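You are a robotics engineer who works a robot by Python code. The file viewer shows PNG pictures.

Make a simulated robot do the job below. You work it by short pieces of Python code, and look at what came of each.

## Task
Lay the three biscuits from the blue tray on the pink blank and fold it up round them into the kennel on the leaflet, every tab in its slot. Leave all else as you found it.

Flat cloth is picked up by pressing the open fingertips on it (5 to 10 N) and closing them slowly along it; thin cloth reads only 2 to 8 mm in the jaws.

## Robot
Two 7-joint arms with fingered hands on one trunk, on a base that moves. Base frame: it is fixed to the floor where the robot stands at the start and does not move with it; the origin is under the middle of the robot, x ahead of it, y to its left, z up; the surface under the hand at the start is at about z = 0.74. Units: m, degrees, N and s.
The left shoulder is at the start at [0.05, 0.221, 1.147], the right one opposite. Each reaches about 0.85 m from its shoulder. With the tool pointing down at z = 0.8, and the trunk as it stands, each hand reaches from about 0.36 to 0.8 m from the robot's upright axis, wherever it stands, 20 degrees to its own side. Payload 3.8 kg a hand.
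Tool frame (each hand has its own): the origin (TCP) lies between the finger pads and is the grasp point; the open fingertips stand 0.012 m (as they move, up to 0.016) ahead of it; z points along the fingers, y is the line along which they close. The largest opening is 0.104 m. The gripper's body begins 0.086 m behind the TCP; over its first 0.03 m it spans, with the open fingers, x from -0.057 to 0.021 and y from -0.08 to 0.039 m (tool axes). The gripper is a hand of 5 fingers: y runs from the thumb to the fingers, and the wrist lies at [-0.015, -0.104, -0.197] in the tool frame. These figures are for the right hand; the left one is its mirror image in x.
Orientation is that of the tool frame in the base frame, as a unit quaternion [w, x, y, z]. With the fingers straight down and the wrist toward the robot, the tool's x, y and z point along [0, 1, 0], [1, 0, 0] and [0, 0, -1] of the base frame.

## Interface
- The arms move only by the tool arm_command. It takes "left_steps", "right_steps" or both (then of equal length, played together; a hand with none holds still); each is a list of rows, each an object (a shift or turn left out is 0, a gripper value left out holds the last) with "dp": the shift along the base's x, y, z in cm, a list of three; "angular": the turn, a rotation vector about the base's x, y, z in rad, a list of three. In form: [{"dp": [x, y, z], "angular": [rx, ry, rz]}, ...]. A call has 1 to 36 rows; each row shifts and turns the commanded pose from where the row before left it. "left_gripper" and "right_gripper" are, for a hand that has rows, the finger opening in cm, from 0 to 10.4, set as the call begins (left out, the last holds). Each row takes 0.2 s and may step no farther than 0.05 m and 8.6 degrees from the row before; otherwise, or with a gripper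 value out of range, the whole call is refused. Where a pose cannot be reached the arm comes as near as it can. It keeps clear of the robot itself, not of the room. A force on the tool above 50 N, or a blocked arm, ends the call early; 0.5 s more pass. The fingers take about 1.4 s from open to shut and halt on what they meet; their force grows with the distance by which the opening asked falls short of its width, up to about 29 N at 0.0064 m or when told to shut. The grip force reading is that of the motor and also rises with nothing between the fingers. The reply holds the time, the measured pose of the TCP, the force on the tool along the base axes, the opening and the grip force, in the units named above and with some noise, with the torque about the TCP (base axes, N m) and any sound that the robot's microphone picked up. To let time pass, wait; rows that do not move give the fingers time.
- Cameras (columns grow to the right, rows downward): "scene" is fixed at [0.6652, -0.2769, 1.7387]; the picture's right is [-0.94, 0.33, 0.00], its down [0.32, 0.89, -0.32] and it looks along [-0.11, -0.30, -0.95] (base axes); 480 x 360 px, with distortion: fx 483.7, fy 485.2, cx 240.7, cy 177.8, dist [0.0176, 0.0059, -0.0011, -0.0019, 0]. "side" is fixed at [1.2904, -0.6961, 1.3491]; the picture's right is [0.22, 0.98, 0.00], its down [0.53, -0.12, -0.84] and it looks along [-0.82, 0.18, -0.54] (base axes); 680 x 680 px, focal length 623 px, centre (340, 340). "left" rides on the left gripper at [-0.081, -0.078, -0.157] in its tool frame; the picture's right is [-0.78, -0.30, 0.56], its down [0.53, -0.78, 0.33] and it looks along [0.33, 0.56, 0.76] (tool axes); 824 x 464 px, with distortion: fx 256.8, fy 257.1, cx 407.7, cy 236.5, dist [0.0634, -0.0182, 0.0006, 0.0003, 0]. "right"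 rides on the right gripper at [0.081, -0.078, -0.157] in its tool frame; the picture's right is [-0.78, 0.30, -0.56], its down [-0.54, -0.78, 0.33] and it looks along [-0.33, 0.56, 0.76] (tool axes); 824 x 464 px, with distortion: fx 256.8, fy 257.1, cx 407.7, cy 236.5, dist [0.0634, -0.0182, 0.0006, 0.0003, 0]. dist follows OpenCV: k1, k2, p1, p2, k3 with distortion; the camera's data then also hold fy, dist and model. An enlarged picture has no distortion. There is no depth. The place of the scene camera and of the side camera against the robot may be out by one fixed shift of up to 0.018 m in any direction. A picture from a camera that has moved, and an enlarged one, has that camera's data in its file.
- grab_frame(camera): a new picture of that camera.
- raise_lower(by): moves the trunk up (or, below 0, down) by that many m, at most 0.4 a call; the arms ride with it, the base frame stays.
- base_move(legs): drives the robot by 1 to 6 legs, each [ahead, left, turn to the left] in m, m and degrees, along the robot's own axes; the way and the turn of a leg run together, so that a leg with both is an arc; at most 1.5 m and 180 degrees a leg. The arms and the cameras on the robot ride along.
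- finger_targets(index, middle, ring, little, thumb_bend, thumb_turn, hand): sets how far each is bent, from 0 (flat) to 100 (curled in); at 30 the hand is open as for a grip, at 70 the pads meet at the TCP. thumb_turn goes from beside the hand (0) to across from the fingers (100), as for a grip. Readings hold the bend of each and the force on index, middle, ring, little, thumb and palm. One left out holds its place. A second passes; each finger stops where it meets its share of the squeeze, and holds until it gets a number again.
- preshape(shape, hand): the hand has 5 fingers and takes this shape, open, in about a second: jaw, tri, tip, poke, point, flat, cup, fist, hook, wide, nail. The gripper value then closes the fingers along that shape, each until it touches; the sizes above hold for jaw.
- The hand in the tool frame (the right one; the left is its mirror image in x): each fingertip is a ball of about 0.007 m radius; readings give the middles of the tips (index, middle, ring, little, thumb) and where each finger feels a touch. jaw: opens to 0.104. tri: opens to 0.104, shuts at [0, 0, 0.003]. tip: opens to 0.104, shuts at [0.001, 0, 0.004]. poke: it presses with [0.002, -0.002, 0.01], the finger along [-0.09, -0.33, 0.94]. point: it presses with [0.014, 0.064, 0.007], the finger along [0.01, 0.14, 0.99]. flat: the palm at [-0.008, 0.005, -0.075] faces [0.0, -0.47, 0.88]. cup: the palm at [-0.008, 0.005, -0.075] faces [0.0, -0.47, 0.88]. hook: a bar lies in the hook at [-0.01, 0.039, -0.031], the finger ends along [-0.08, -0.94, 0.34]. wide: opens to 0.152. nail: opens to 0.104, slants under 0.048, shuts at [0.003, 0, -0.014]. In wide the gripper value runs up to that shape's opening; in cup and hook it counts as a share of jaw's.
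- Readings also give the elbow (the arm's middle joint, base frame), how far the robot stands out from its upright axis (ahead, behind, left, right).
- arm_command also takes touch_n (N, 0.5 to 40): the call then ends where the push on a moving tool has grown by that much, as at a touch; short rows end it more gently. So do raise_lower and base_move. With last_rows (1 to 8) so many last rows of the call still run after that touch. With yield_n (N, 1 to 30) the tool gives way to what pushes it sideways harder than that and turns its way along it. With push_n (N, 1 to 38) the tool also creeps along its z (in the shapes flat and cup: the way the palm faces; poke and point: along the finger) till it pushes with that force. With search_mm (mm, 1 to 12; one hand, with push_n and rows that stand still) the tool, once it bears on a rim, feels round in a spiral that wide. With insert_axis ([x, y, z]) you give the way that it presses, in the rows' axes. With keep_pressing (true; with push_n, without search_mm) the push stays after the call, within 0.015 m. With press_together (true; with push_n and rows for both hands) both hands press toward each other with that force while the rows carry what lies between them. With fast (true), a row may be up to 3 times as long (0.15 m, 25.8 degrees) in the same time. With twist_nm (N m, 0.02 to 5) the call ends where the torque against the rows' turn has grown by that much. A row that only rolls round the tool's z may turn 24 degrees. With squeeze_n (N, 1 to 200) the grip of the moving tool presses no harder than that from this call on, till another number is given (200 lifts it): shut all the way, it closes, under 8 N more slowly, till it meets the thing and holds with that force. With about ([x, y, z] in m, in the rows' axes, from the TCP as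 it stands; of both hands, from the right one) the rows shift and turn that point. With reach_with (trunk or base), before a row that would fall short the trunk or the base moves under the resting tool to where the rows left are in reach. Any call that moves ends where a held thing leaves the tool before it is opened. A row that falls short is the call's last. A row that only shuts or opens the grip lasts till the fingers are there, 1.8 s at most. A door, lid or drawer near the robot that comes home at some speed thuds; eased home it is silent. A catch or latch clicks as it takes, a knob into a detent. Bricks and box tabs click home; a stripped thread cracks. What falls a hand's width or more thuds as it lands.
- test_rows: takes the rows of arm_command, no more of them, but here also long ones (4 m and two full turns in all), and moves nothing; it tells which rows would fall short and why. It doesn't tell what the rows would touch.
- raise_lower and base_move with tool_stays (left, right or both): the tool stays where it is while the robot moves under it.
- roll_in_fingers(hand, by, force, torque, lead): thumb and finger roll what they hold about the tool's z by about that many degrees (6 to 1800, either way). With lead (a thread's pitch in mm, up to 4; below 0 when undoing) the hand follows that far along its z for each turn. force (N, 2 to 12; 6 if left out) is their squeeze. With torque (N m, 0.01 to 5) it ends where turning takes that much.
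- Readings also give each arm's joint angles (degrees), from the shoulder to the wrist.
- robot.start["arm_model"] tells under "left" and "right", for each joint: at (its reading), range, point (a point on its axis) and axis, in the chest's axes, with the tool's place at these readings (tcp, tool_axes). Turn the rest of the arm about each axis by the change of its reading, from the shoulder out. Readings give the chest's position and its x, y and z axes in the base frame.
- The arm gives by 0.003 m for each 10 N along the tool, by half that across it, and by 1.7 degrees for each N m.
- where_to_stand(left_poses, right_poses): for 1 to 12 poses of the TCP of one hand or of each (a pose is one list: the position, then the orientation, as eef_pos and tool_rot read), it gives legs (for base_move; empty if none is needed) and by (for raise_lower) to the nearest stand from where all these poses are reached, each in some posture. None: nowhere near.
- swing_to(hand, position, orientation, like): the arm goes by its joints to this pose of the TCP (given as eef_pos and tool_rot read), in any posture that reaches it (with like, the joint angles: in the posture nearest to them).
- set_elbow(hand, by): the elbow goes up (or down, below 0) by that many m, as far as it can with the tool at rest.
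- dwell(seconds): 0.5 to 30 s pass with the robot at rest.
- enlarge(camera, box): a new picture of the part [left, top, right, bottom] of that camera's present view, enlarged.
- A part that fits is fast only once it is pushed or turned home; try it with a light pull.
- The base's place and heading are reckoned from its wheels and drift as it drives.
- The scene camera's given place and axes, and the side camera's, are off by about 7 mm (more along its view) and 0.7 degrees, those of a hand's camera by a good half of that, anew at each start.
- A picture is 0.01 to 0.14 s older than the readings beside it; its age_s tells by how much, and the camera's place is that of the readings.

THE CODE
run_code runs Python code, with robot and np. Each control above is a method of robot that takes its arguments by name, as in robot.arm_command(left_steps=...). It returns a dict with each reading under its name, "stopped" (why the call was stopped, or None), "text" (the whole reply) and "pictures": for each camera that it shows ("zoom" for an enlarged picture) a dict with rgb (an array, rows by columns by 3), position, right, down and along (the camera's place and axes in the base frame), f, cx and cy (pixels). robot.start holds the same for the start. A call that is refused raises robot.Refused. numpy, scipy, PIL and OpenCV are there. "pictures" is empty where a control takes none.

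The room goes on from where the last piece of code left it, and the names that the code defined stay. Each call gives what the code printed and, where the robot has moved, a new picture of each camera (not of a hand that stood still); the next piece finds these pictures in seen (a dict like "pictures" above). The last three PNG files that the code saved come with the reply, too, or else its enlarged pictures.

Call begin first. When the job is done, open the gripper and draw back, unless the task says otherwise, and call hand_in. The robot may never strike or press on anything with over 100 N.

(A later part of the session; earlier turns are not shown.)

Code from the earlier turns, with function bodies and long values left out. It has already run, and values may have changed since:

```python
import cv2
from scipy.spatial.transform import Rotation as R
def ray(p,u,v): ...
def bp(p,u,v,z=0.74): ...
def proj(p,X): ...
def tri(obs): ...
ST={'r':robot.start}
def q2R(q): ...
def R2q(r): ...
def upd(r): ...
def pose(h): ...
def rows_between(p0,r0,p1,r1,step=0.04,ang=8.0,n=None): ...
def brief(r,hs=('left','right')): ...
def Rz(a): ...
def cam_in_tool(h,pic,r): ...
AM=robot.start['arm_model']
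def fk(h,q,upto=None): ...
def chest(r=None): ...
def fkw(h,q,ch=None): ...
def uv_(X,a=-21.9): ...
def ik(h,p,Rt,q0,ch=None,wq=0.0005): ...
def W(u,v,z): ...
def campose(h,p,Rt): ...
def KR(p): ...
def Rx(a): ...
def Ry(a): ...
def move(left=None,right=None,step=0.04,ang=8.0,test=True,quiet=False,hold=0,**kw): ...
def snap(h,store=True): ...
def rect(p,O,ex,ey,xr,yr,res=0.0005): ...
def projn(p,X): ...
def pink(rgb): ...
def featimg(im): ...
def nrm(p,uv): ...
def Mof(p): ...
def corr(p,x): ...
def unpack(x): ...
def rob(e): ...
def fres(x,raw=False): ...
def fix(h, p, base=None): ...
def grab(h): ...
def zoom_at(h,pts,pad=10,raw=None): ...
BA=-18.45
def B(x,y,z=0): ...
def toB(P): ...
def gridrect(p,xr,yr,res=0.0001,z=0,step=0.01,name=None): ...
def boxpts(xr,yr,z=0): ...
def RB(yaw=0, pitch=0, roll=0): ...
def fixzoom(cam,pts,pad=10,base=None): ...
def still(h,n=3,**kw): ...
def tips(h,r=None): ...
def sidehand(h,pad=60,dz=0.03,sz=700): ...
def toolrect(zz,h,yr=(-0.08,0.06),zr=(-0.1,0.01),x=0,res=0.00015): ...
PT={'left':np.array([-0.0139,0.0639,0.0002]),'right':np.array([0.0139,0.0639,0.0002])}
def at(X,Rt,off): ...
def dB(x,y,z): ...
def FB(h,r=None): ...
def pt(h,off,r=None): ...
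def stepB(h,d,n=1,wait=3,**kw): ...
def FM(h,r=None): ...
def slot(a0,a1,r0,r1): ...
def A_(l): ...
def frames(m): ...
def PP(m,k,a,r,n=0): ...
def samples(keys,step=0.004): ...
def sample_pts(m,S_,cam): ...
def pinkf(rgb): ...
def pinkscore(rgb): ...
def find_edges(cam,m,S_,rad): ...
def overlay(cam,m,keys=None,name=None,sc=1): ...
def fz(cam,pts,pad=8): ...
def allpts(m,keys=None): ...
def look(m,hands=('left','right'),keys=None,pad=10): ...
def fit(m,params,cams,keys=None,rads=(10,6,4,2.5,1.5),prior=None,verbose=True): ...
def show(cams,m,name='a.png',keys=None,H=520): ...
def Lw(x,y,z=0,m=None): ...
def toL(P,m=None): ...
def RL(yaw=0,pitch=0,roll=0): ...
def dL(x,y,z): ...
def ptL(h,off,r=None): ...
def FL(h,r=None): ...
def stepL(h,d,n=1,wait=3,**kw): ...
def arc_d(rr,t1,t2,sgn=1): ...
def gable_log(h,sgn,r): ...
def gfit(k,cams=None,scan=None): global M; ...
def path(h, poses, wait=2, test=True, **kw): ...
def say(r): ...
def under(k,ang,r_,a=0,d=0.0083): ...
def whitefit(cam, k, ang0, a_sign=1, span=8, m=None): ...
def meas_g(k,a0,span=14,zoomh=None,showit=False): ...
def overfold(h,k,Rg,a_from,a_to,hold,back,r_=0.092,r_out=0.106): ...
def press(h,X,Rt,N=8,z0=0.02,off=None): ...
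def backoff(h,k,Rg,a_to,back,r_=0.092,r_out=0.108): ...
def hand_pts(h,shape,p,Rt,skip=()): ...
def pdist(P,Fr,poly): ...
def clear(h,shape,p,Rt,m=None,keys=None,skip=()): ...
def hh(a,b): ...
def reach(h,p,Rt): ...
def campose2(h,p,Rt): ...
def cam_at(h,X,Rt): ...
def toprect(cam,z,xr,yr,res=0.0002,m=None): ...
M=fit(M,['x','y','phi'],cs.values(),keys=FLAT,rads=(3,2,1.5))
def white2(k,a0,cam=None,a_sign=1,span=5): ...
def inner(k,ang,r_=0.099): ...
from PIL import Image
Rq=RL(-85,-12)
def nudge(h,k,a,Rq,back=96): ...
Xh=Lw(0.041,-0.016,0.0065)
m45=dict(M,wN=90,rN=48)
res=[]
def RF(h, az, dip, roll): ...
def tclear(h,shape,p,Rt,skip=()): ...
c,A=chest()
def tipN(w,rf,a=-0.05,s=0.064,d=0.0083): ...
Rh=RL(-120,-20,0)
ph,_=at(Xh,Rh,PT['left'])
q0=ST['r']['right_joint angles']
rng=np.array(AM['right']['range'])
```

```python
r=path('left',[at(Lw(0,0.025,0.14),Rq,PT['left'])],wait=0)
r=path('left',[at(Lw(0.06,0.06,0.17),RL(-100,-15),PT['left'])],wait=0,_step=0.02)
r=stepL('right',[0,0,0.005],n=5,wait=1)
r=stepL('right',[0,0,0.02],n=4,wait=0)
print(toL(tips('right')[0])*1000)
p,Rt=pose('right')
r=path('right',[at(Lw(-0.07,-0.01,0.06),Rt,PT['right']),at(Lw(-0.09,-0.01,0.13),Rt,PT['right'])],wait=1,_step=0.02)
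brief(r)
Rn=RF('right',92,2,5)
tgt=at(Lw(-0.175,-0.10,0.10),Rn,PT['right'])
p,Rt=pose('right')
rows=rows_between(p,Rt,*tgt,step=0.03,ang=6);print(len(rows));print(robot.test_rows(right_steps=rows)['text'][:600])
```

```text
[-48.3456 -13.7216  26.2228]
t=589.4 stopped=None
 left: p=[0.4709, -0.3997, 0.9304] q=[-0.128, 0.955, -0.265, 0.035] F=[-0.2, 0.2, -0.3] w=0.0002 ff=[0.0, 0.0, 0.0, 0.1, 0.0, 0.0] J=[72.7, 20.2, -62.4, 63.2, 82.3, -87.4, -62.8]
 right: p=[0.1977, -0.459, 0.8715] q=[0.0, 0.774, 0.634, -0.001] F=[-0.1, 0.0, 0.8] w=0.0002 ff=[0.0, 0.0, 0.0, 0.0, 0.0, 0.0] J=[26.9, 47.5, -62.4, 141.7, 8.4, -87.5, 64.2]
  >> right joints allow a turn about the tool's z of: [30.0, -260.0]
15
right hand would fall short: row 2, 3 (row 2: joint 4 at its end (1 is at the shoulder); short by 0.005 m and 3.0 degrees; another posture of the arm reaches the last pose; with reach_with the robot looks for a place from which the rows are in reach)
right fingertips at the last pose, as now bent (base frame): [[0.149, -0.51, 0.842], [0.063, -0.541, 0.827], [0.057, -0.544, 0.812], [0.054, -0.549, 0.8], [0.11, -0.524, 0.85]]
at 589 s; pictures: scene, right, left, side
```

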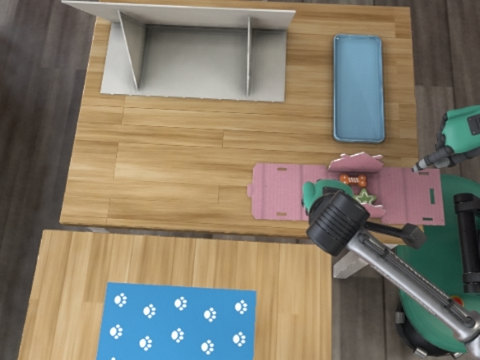

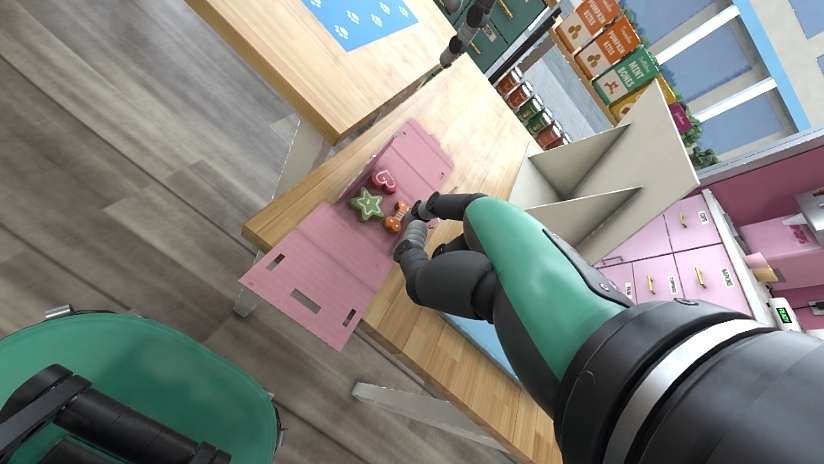

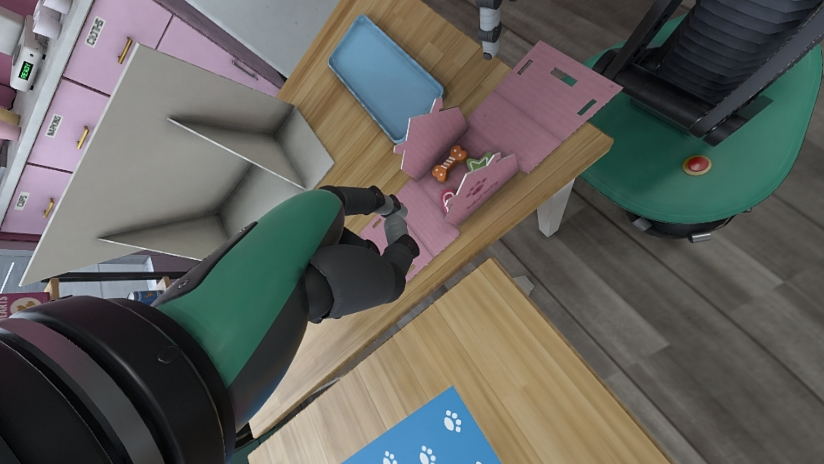

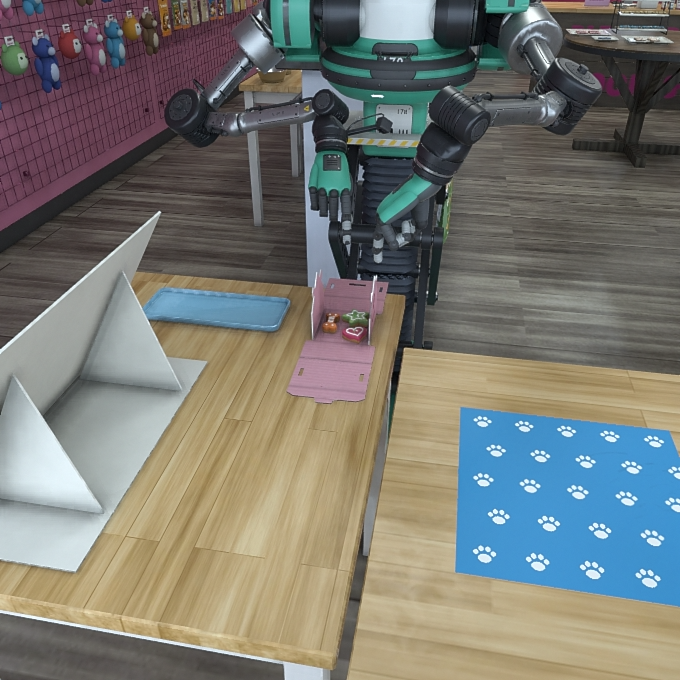

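```python
from scipy.spatial.transform import Slerp
def slerp(R0,R1,t): return Slerp([0,1],R.concatenate([R0,R1]))(t)
p,R0=pose('right')
W=[at(Lw(-0.085,-0.06,0.135),slerp(R0,Rn,0.3),PT['right']),at(Lw(-0.10,-0.10,0.13),slerp(R0,Rn,0.65),PT['right']),at(Lw(-0.14,-0.11,0.12),Rn,PT['right'])]
for w in W: print(clear('right','point',*w,keys=['gR','rN']),tclear('right','point',*w),reach('right',*w))
r=path('right',W,wait=1,_step=0.03)
r=upd(robot.raise_lower(by=-0.035,tool_stays='both'));brief(r);print(r['chest position'],r['robot x, y, heading'],r['right_elbow'],r['stands out'])
print(reach('left',ph,Rh))
```

```text
{'gR': (56.1, 19), 'rN': (130.2, 19), 'table': (130.2, 19)} {'table': 127.7, 't2': 244.0, 'tray': 127.9, 'leaf': 252.7} 0.264
{'gR': (78.6, 19), 'rN': (128.8, 19), 'table': (99.4, 6)} {'table': 97.0, 't2': 277.1, 'tray': 107.5, 'leaf': 255.1} 0.332
{'gR': (110.7, 19), 'rN': (109.0, 6), 'table': (56.6, 12)} {'table': 66.1, 't2': 302.5, 'tray': 106.2, 'leaf': 291.7} 0.404
t=594.8 stopped=None
 left: p=[0.472, -0.4005, 0.9307] q=[-0.128, 0.955, -0.265, 0.035] F=[0.1, -0.6, 0.3] w=0.0002 ff=[0.0, 0.1, 0.0, 0.1, 0.1, 0.0] J=[76.5, 22.0, -60.6, 68.4, 83.4, -91.1, -58.9]
 right: p=[0.1179, -0.5119, 0.8555] q=[-0.425, 0.604, 0.391, 0.55] F=[0.3, 0.5, -0.6] w=0.0002 ff=[0.1, 0.0, 0.0, 0.1, 0.1, 0.1] J=[-46.8, 46.3, 4.3, 119.2, -26.9, 40.1, 143.4]
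[-0.0735, -0.2736, 1.1788] [-0.0751, -0.2735, -20.8] [-0.3209, -0.6442, 1.0308] [0.633, 0.357, 0.386, 0.51]
0.611
at 595 s; pictures: scene, right, side
```

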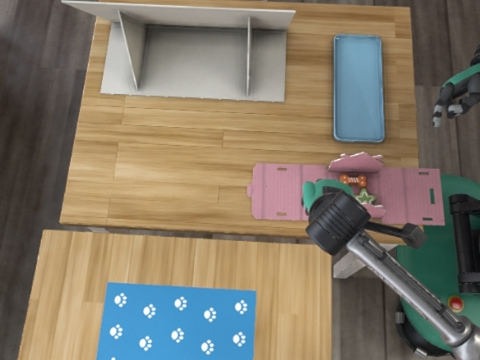

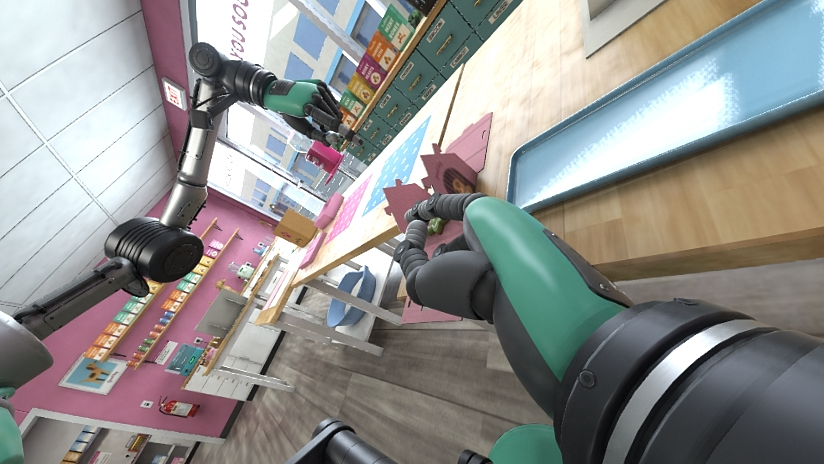

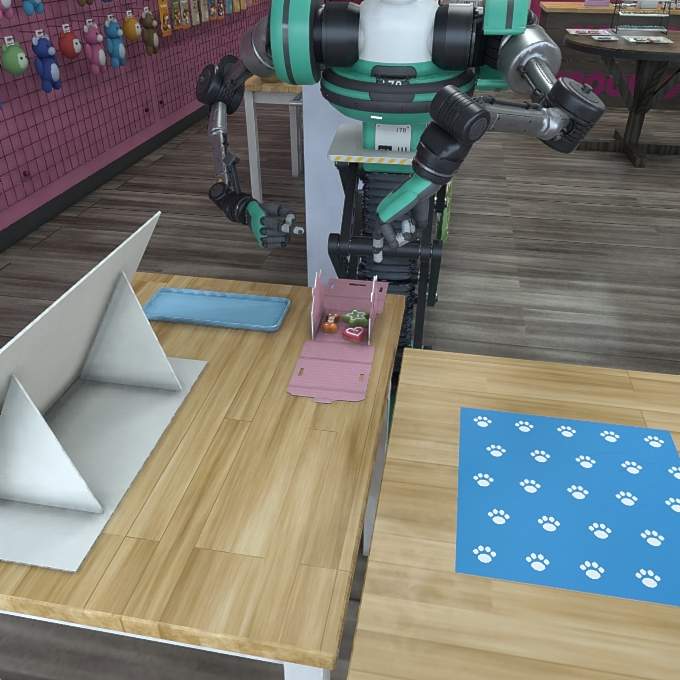

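```python
cs=look(M,hands=('left',))
m=fit(M,['x','y','phi'],[cs['side'],cs['scene'],cs['left']],rads=(4,2.5,1.5))
for c in cs: fit(M,['x','y','phi'],[cs[c]],rads=(4,2.5,1.5))
show([cs['side'],cs['scene'],cs['left']],m)
```

```text
fit {'x': np.float64(-123.86), 'y': np.float64(-4.21), 'phi': np.float64(-2.9)} [357, 245, 256]
fit {'x': np.float64(-122.52), 'y': np.float64(-3.91), 'phi': np.float64(-2.94)} [358]
fit {'x': np.float64(-122.95), 'y': np.float64(-4.4), 'phi': np.float64(-3.12)} [245]
fit {'x': np.float64(-124.52), 'y': np.float64(-4.64), 'phi': np.float64(-2.88)} [268]
at 595 s; pictures: a.png
```

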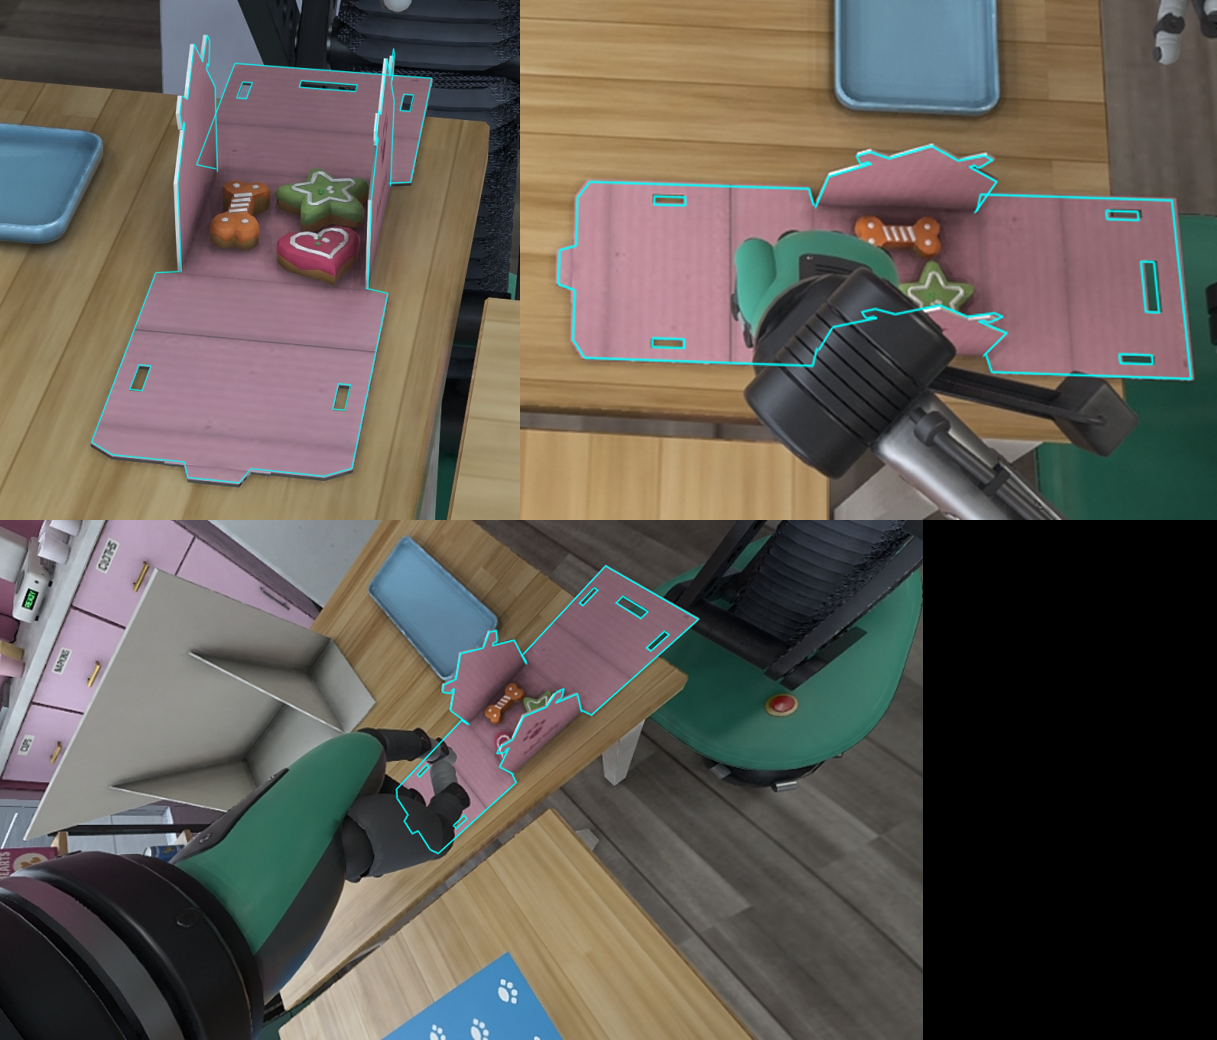

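```python
M.update(x=-0.1233,y=-0.0042,phi=-2.95)
Rh=RL(-120,-20,0);Xh=Lw(0.042,-0.016,0.0065)
for dz,dx in((0.14,0.02),(0.10,0.02),(0.06,0.015),(0.03,0.005),(0,0)):
    w=at(Lw(0.042+dx,-0.016,0.0065+dz),Rh,PT['left']);print(dz,clear('left','point',*w,keys=['gL','gR']),reach('left',*w))
r=path('left',[at(Lw(0.062,-0.016,0.15),Rh,PT['left'])],wait=1,_step=0.02)
r=path('left',[at(Lw(0.057,-0.016,0.065),Rh,PT['left']),at(Lw(0.046,-0.016,0.035),Rh,PT['left'])],wait=2,_step=0.012)
brief(r,('left',));print(toL(tips('left')[0])*1000)
z=fz('side',[Lw(0.03,0,0.03)],45);Image.fromarray(z['rgb']).save('a.png')
```

```text
0.14 {'gL': (79.8, 19), 'gR': (59.7, 19), 'table': (141.8, 19)} 0.603
0.1 {'gL': (63.2, 19), 'gR': (36.2, 19), 'table': (101.8, 19)} 0.607
0.06 {'gL': (40.5, 21), 'gR': (25.3, 18), 'table': (61.8, 19)} 0.609
0.03 {'gL': (24.3, 21), 'gR': (21.0, 17), 'table': (31.8, 19)} 0.607
0 {'gL': (13.6, 20), 'gR': (20.0, 17), 'table': (1.8, 19)} 0.611
t=599.3 stopped=None
 left: p=[0.4394, -0.4867, 0.7995] q=[-0.157, 0.888, -0.425, 0.078] F=[-0.4, -0.9, 0.2] w=0.0002 ff=[0.0, 0.0, 0.0, 0.0, 0.0, 0.1] J=[75.9, -0.9, -77.7, 38.7, 84.3, -79.3, -84.0]
  >> left joints allow a turn about the tool's z of: [10.0, -180.0]
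[ 46.6583 -18.3337  35.9128]
at 599 s; pictures: scene, left, side, a.png
```

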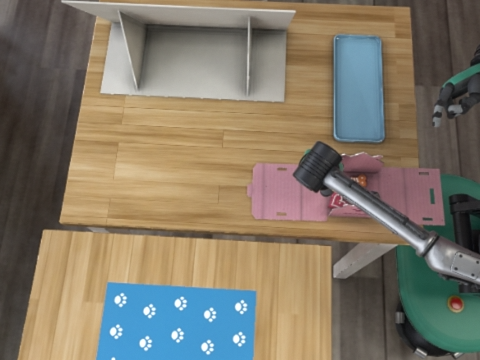

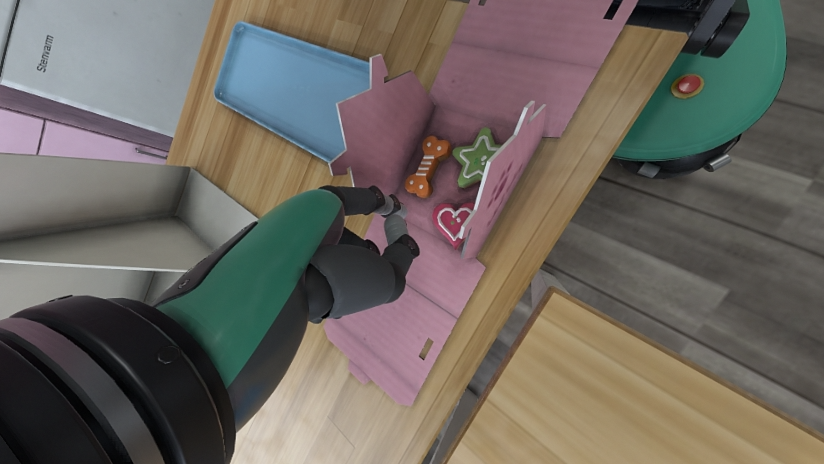

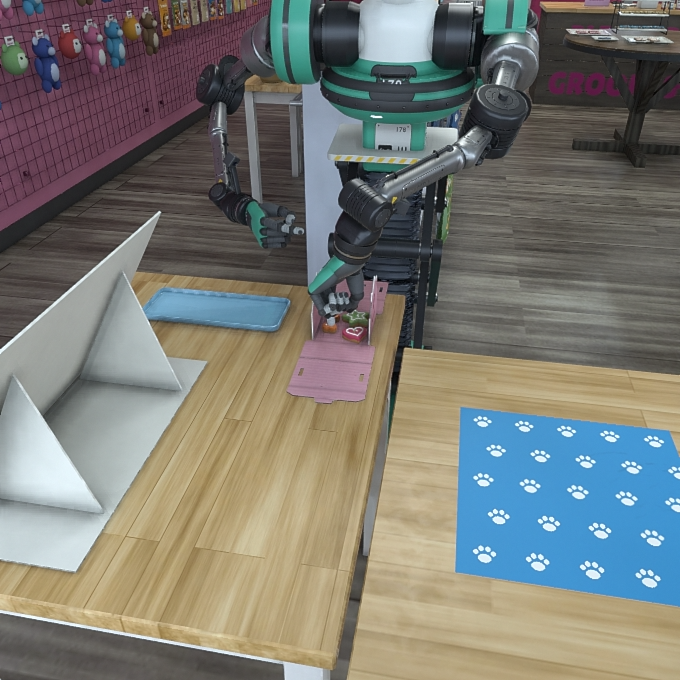

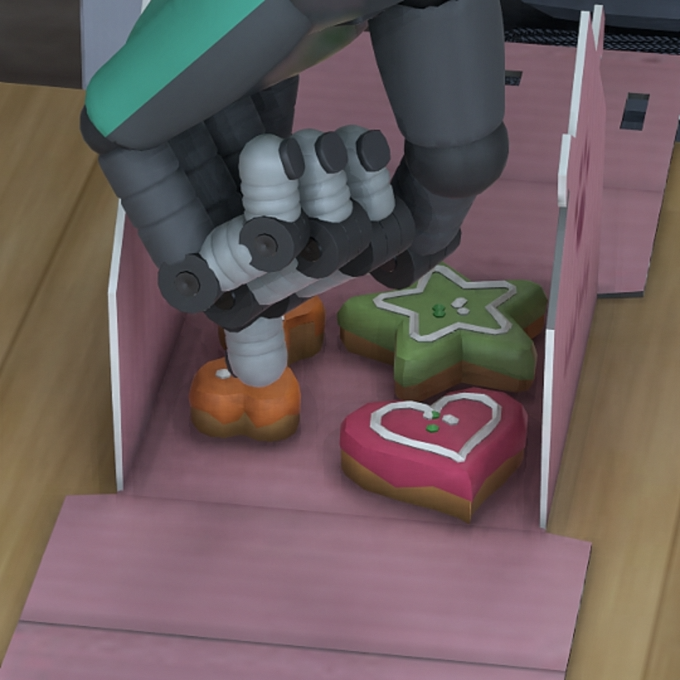

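```python
ph,_=at(Lw(0.042,-0.014,0.0065),Rh,PT['left'])
for w,rf in((45,0),(70,0),(90,0),(90,25),(90,48)):
    print(w,rf,clear('left','point',ph,Rh,m=dict(M,wN=w,rN=rf),keys=['gL','gR','rN']))
X=Lw(0.042,-0.015,0.0065)
e=X+[0,0,0.012]-tips('left')[0]
r=upd(robot.arm_command(left_steps=[{'dp':[float(a) for a in e*100/4]}]*4+[{'dp':[0,0,0]}]*2,touch_n=3));print(r['stopped'],toL(tips('left')[0])*1000)
if not r['stopped']:
    r=upd(robot.arm_command(left_steps=[{'dp':[0,0,-0.12]}]*14,touch_n=2));print(r['stopped'],toL(tips('left')[0])*1000,r['left_touch'] if 'left_touch' in r else None)
```

```text
45 0 {'gL': (12.5, 20), 'gR': (22.0, 17), 'rN': (124.6, 17), 'table': (1.8, 19)}
70 0 {'gL': (12.5, 20), 'gR': (22.0, 17), 'rN': (104.0, 17), 'table': (1.8, 19)}
90 0 {'gL': (12.5, 20), 'gR': (22.0, 17), 'rN': (85.3, 17), 'table': (1.8, 19)}
90 25 {'gL': (12.5, 20), 'gR': (22.0, 17), 'rN': (59.2, 9), 'table': (1.8, 19)}
90 48 {'gL': (12.5, 20), 'gR': (22.0, 17), 'rN': (32.1, 9), 'table': (1.8, 19)}
None [ 44.7949 -16.5936  18.9128]
stopped in row 11 (left hand): the force on the tool changed by as much as was asked; the commanded pose now lies on the row's line, as far along as the tool got [ 41.2728 -13.6569   6.0819] [[-0.0114, 0.0699, 0.0053], None, None, None, None]
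at 603 s; pictures: scene, left, side
```

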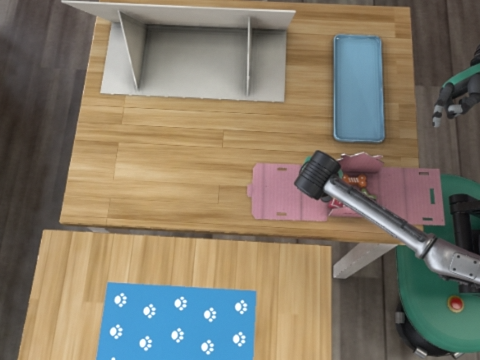

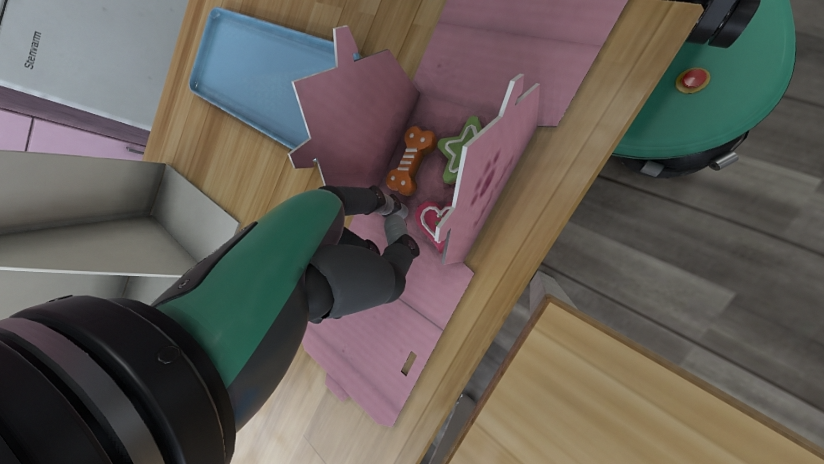

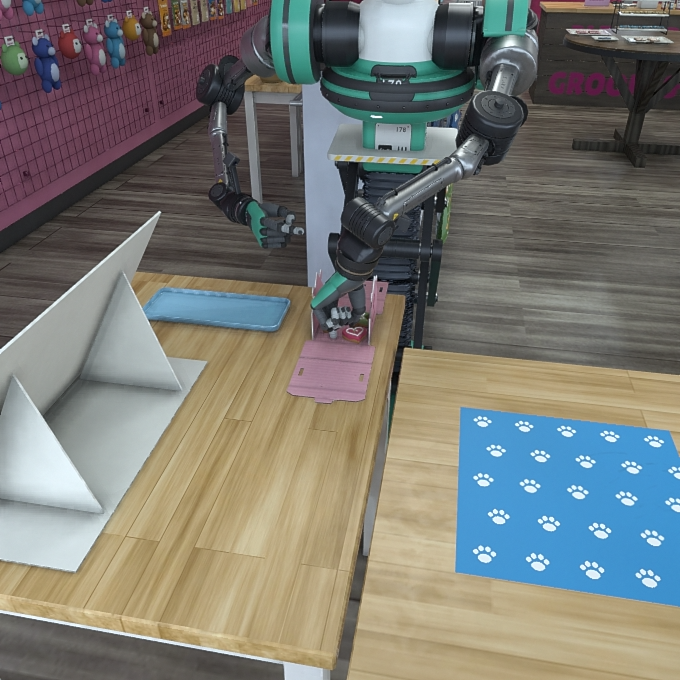

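```python
try:
    r=still('left',10,push_n=12,keep_pressing=True,insert_axis=[0,0,-1])
except robot.Refused as e:
    print('refused',e);r=still('left',10,push_n=12,keep_pressing=True)
print(toL(tips('left')[0])*1000,FL('left'),r['left_finger forces'],r['left_bend'],r['stopped'])
Rn=RF('right',92,2,5)
W=[at(Lw(-0.19,-0.10,0.09),Rn,PT['right']),at(Lw(-0.20,-0.09,0.03),Rn,PT['right']),at(Lw(-0.19,-0.085,-0.018),Rn,PT['right']),at(Lw(-0.175,-0.08,-0.018),Rn,PT['right'])]
for w in W: print(clear('right','point',*w,keys=['gR','rN']),tclear('right','point',*w),reach('right',*w))
r=path('right',W,wait=2,_step=0.015);brief(r);print(toL(tips('right')[0])*1000,r['stands out'])
```

```text
[ 42.2542 -15.0041   5.0032] [ 0.591   1.9179 10.75  ] [11.9, 0.1, 0.0, 0.1, 0.0, 0.0] [29.0, 100.0, 100.0, 100.0, 98.0, 87.0] None
{'gR': (141.4, 19), 'rN': (90.7, 19), 'table': (26.6, 12)} {'table': 87.2, 't2': 320.7, 'tray': 130.1, 'leaf': 345.0} 0.378
{'gR': (143.5, 19), 'rN': (36.0, 19), 'table': (-33.4, 12)} {'table': 56.1, 't2': 310.9, 'tray': 117.8, 'leaf': 357.1} 0.43
{'gR': (133.6, 19), 'rN': (20.3, 19), 'table': (-81.4, 12)} {'table': 38.3, 't2': 298.5, 'tray': 108.4, 'leaf': 348.8} 0.476
{'gR': (118.0, 19), 'rN': (16.1, 19), 'table': (-81.4, 12)} {'table': 23.1, 't2': 283.7, 'tray': 94.6, 'leaf': 335.4} 0.478
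t=610.8 stopped=None
 left: p=[0.4374, -0.4839, 0.7694] q=[-0.147, 0.889, -0.427, 0.073] F=[1.5, 2.2, 11.4] w=0.0958 ff=[11.4, 0.0, 0.1, 0.0, 0.1, 0.0] J=[73.2, -2.7, -76.9, 33.9, 83.8, -77.0, -87.9]
 right: p=[0.0956, -0.4701, 0.7134] q=[-0.425, 0.604, 0.391, 0.55] F=[0.5, 0.8, 0.3] w=0.0002 ff=[0.0, 0.0, 0.0, 0.0, 0.0, 0.0] J=[-30.8, 31.4, -12.3, 90.3, -32.6, 52.1, 129.8]
  >> right joints allow a turn about the tool's z of: [50.0, -90.0]
[-176.5101  -81.0539  -20.2966] [0.638, 0.357, 0.325, 0.438]
at 611 s; pictures: scene, right, left, side
```

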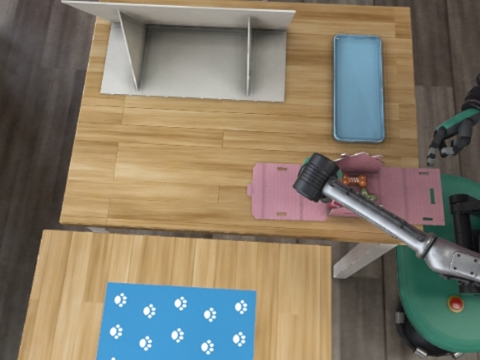

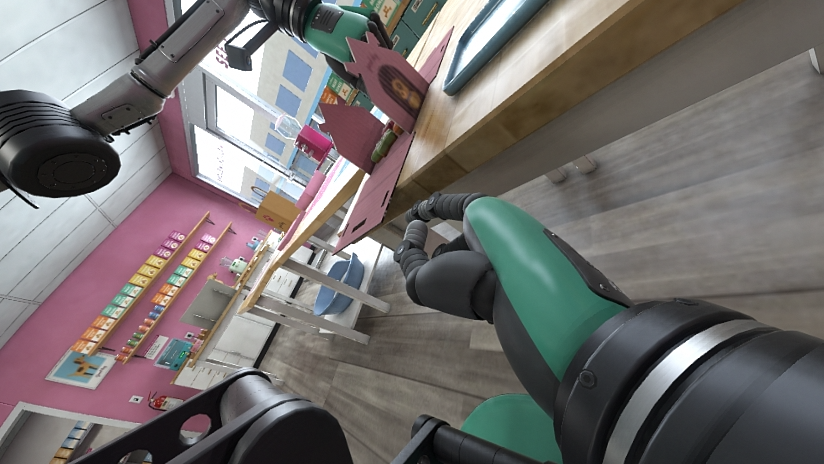

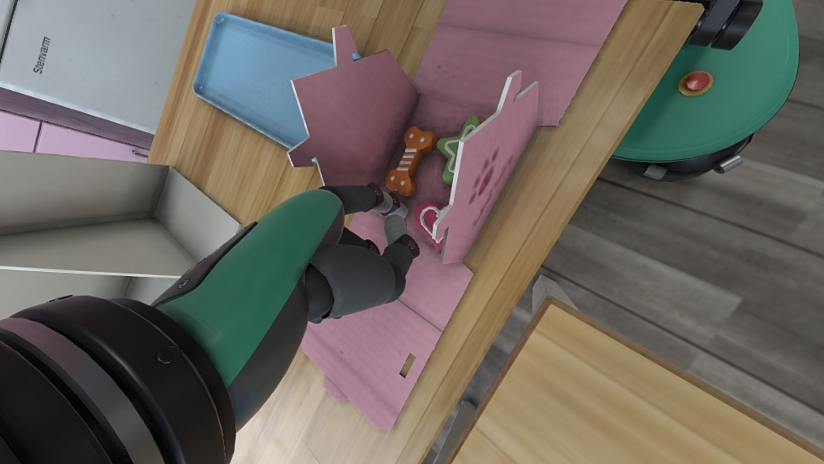

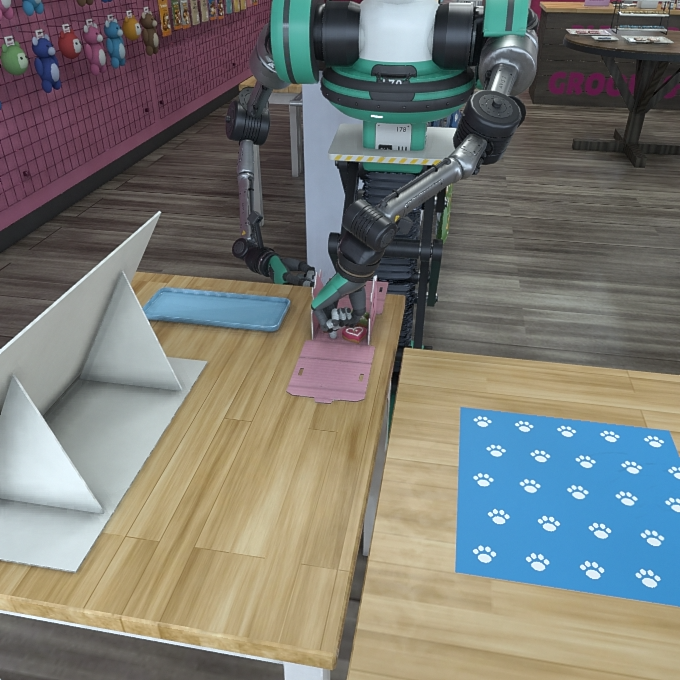

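```python
def wpN(w,rf,a=-0.042,s=0.063,d=0.0083): return at(tipN(w,rf,a,s,d)[0],Rn,PT['right'])
for w,rf in((0,0),(45,0),(90,0),(90,45)):
    print(clear('right','point',*wpN(w,rf),m=dict(M,wN=w,rN=rf),keys=['gR','rN','wN'],skip=(19,)),tclear('right','point',*wpN(w,rf)),hh(('right','point',*wpN(w,rf)),('left','point',*pose('left'))))
r=path('right',[at(Lw(-0.173,-0.042,-0.018),Rn,PT['right'])],wait=3,_step=0.008);F0=FL('right');print(F0,toL(tips('right')[0])*1000)
for w0,w1 in((0,20),(20,45)):
    r=path('right',[wpN(w,0) for w in np.arange(w0,w1+1,2.5)],wait=5,_step=0.008,touch_n=4)
    print(w1,FL('right')-F0,r['right_finger forces'],toL(tips('right')[0])*1000,FL('left'),toL(tips('left')[0])*1000)
```

```text
{'gR': (112.7, 18), 'rN': (-2.2, 18), 'wN': (56.2, 18), 'table': (-73.0, 12)} {'table': 19.1, 't2': 259.3, 'tray': 100.7, 'leaf': 344.6} (201.5, 19, 18)
{'gR': (86.7, 18), 'rN': (-0.3, 18), 'wN': (56.4, 18), 'table': (12.9, 12)} {'table': 37.4, 't2': 247.7, 'tray': 95.8, 'leaf': 317.8} (171.7, 19, 17)
{'gR': (28.9, 18), 'rN': (1.1, 18), 'wN': (54.7, 3), 'table': (53.3, 12)} {'table': 50.8, 't2': 212.3, 'tray': 45.7, 'leaf': 244.7} (97.1, 19, 9)
{'gR': (4.8, 18), 'rN': (1.1, 18), 'wN': (15.0, 3), 'table': (40.7, 12)} {'table': 38.2, 't2': 185.5, 'tray': 25.2, 'leaf': 203.5} (52.4, 19, 9)
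[ 0.3191 -0.0468 -0.05  ] [-175.1659  -42.9098  -16.6442]
20 [-0.6054  0.2568 -0.29  ] [0.3, 0.0, 0.0, 0.0, 0.1, 0.0] [-171.4922  -41.6757   31.6471] [ 1.2494  2.5948 11.91  ] [ 42.1103 -15.9526   6.93  ]
45 [-0.5993  0.0766  0.07  ] [0.4, 0.1, 0.0, 0.0, 0.0, 0.1] [-144.9775  -42.4076   75.9998] [ 1.3332  2.6276 12.12  ] [ 42.3606 -15.9634   7.0541]
at 619 s; pictures: scene, right, left, side
```

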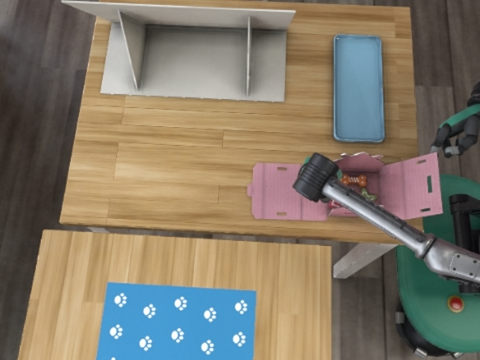

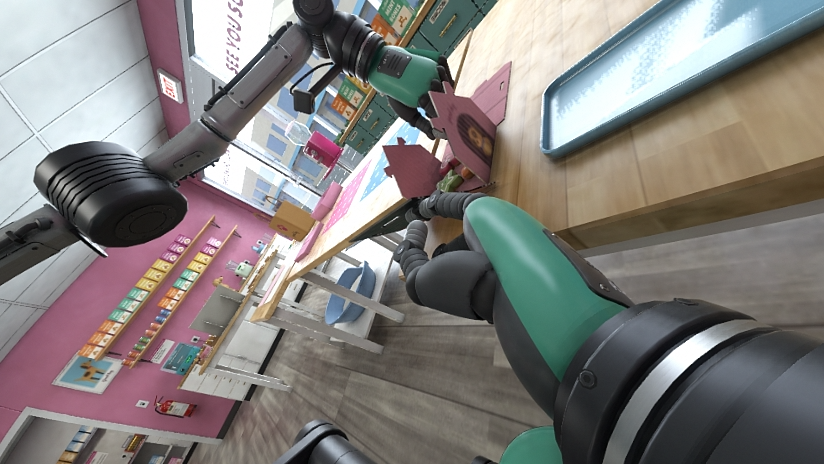

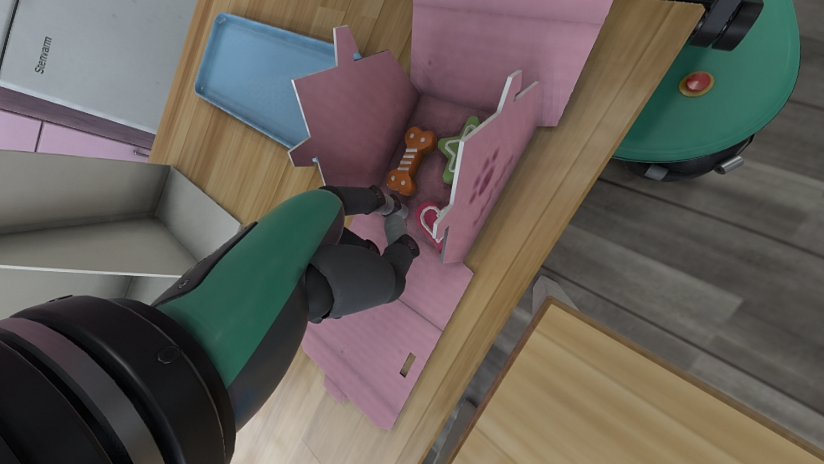

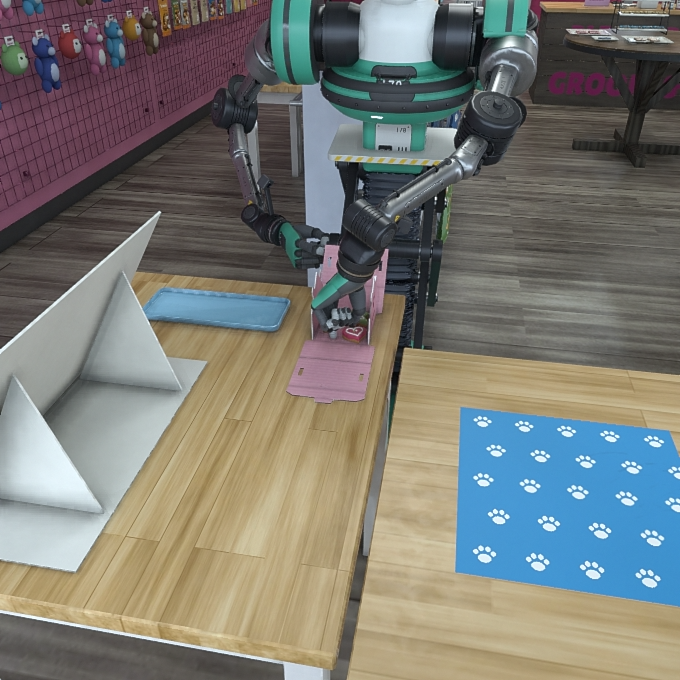

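```python
r=path('right',[wpN(w,0,s=0.064) for w in np.arange(47.5,90.1,2.5)],wait=4,_step=0.008,touch_n=4)
print(FL('right')-F0,r['right_finger forces'],toL(tips('right')[0])*1000,FL('left'),toL(tips('left')[0])*1000)
r=path('right',[wpN(90,a,s=0.065) for a in np.arange(2,16.1,2)],wait=5,_step=0.008,touch_n=4)
print(FL('right')-F0,r['right_finger forces'],toL(tips('right')[0])*1000,FL('left'),toL(tips('left')[0])*1000)
M.update(wN=90,rN=16)
tabs=lambda k,sg: PP(M,k,np.array([0.02,0.045,0.045,0.02])*sg,np.array([0.075,0.075,0.105,0.105]))
cl,raw=grab('left')
z1=zoom_at('left',tabs('gR',-1),25,raw);z2=zoom_at('left',tabs('gL',-1),25,raw)
z3=fz('side',[Lw(-0.04,0,0.09)],45);z4=fz('scene',[Lw(-0.04,0,0.09)],45)
show([z1,z2,z3,z4],M,keys=[]) if False else None
def tile(cs,name='a.png',H=520,n=2):
    ims=[c['rgb'] if isinstance(c,dict) else c for c in cs];ims=[cv2.resize(im,(int(im.shape[1]*H/im.shape[0]),H),interpolation=cv2.INTER_AREA if im.shape[0]>H else cv2.INTER_CUBIC) for im in ims]
    rows=[np.hstack(ims[i:i+n]) for i in range(0,len(ims),n)];Wm=max(r.shape[1] for r in rows)
    Image.fromarray(np.vstack([np.pad(r,((0,0),(0,Wm-r.shape[1]),(0,0))) for r in rows])).save(name)
tile([z1,z2,z3,z4])
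```

```text
[-0.8125 -0.1466  0.18  ] [0.7, 0.0, 0.0, 0.0, 0.2, 0.0] [-63.7285 -42.8739 118.4267] [ 1.5043  2.1362 13.32  ] [ 43.3646 -14.2768   6.203 ]
[-0.9001  0.0769  0.07  ] [0.7, 0.0, 0.1, 0.1, 0.0, 0.1] [-45.6144 -41.6823 120.8267] [ 1.2163  2.3777 12.17  ] [ 41.6747 -15.024    5.7889]
at 627 s; pictures: scene, right, left, side, a.png
```

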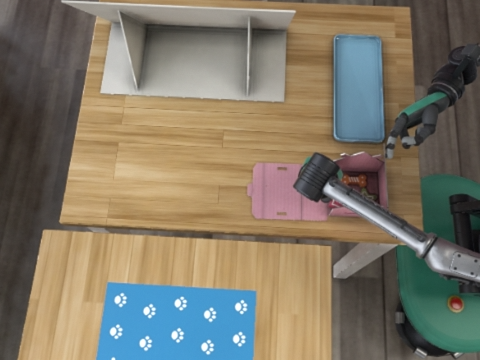

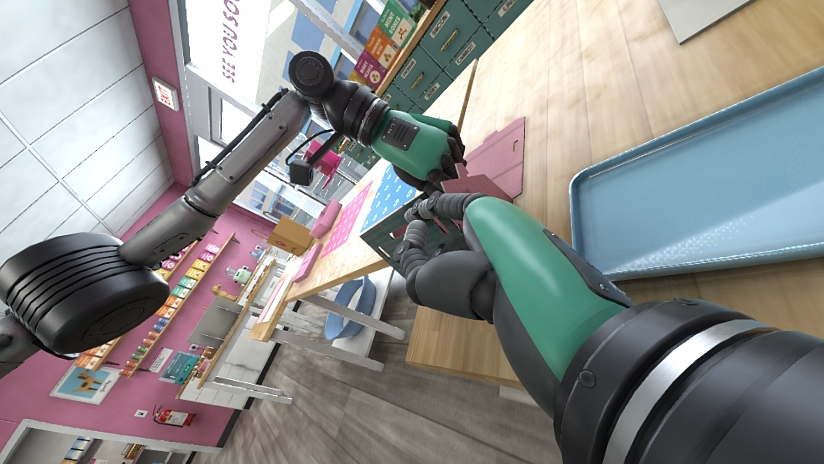

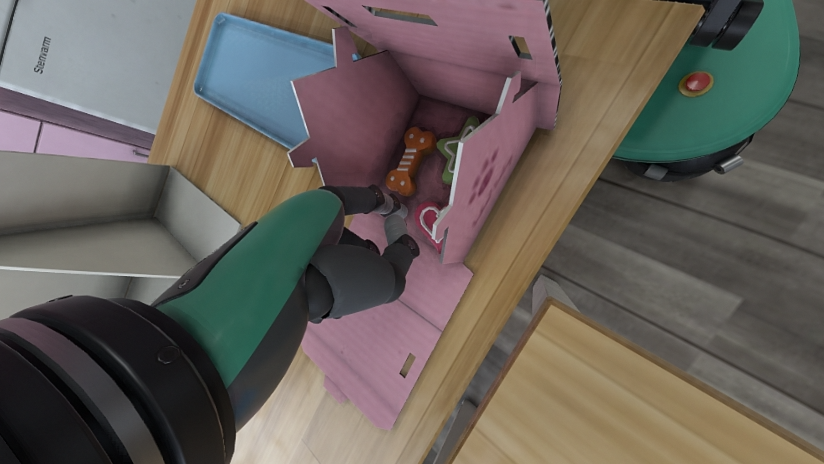

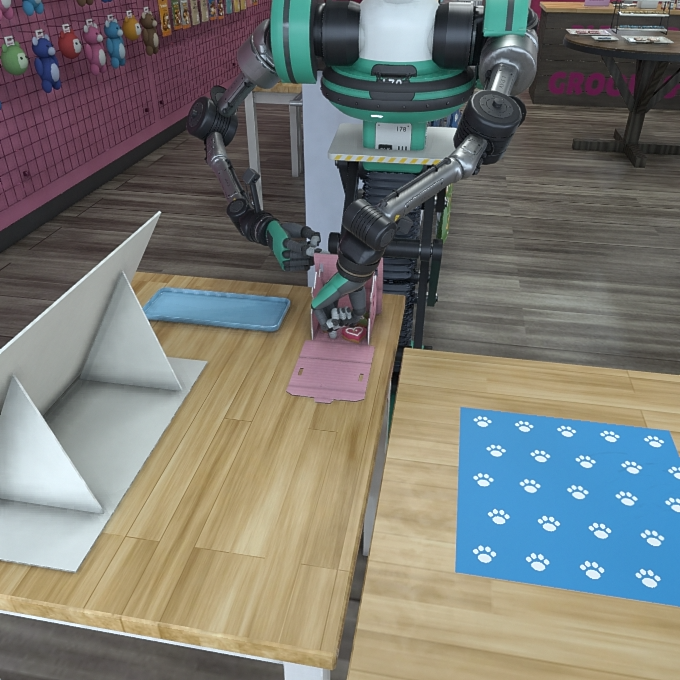

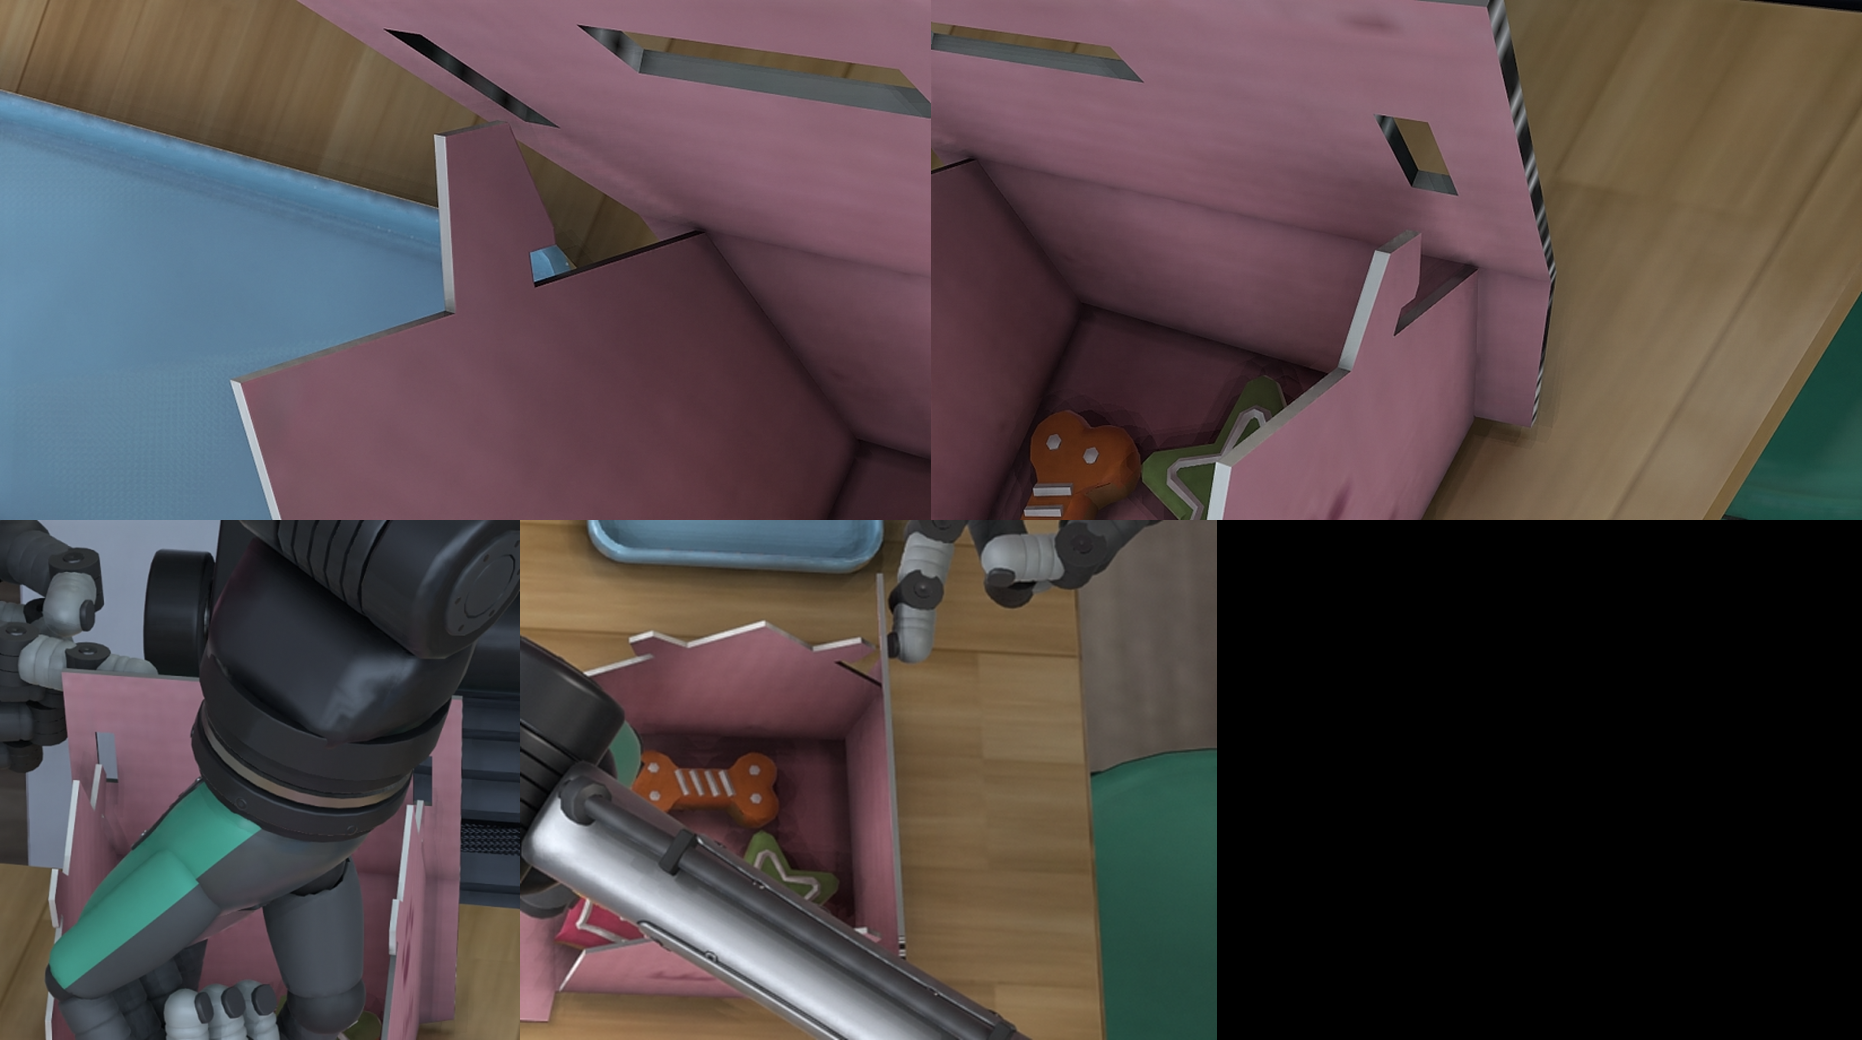

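```python
def tabviews(name='a.png'):
    cl,raw=grab('left')
    z1=zoom_at('left',PP(M,'gR',np.array([-0.03,-0.045]),np.array([0.08,0.1])),22,raw);z2=zoom_at('left',PP(M,'gL',np.array([-0.03,-0.045]),np.array([0.08,0.1])),22,raw)
    z3=fz('side',[Lw(-0.04,-0.05,0.09)],20);z4=fz('side',[Lw(-0.04,0.05,0.09)],20)
    tile([z1,z2,z3,z4],name);return z1,z2,z3,z4
r=path('right',[wpN(90,a,s=0.065) for a in np.arange(17,22.1,1)],wait=5,_step=0.008,touch_n=3)
print(FL('right')-F0,r['right_finger forces'],toL(tips('right')[0])*1000,r.get('right_touch'))
Z=tabviews()
m=fit(dict(M,rN=17),['rN'],[Z[0],Z[1],Z[2],Z[3]],keys=['rN'],rads=(6,4,2.5,1.5))
```

```text
[-1.1452  0.346   0.    ] [0.6, 0.1, 0.1, 0.1, 0.1, 0.0] [-40.7346 -44.0353 118.1831] [[0.0118, 0.07, -0.0025], None, None, None, None]
fit {'rN': np.float64(20.08)} [47, 14, 33, 28]
at 630 s; pictures: scene, right, side, a.png
```

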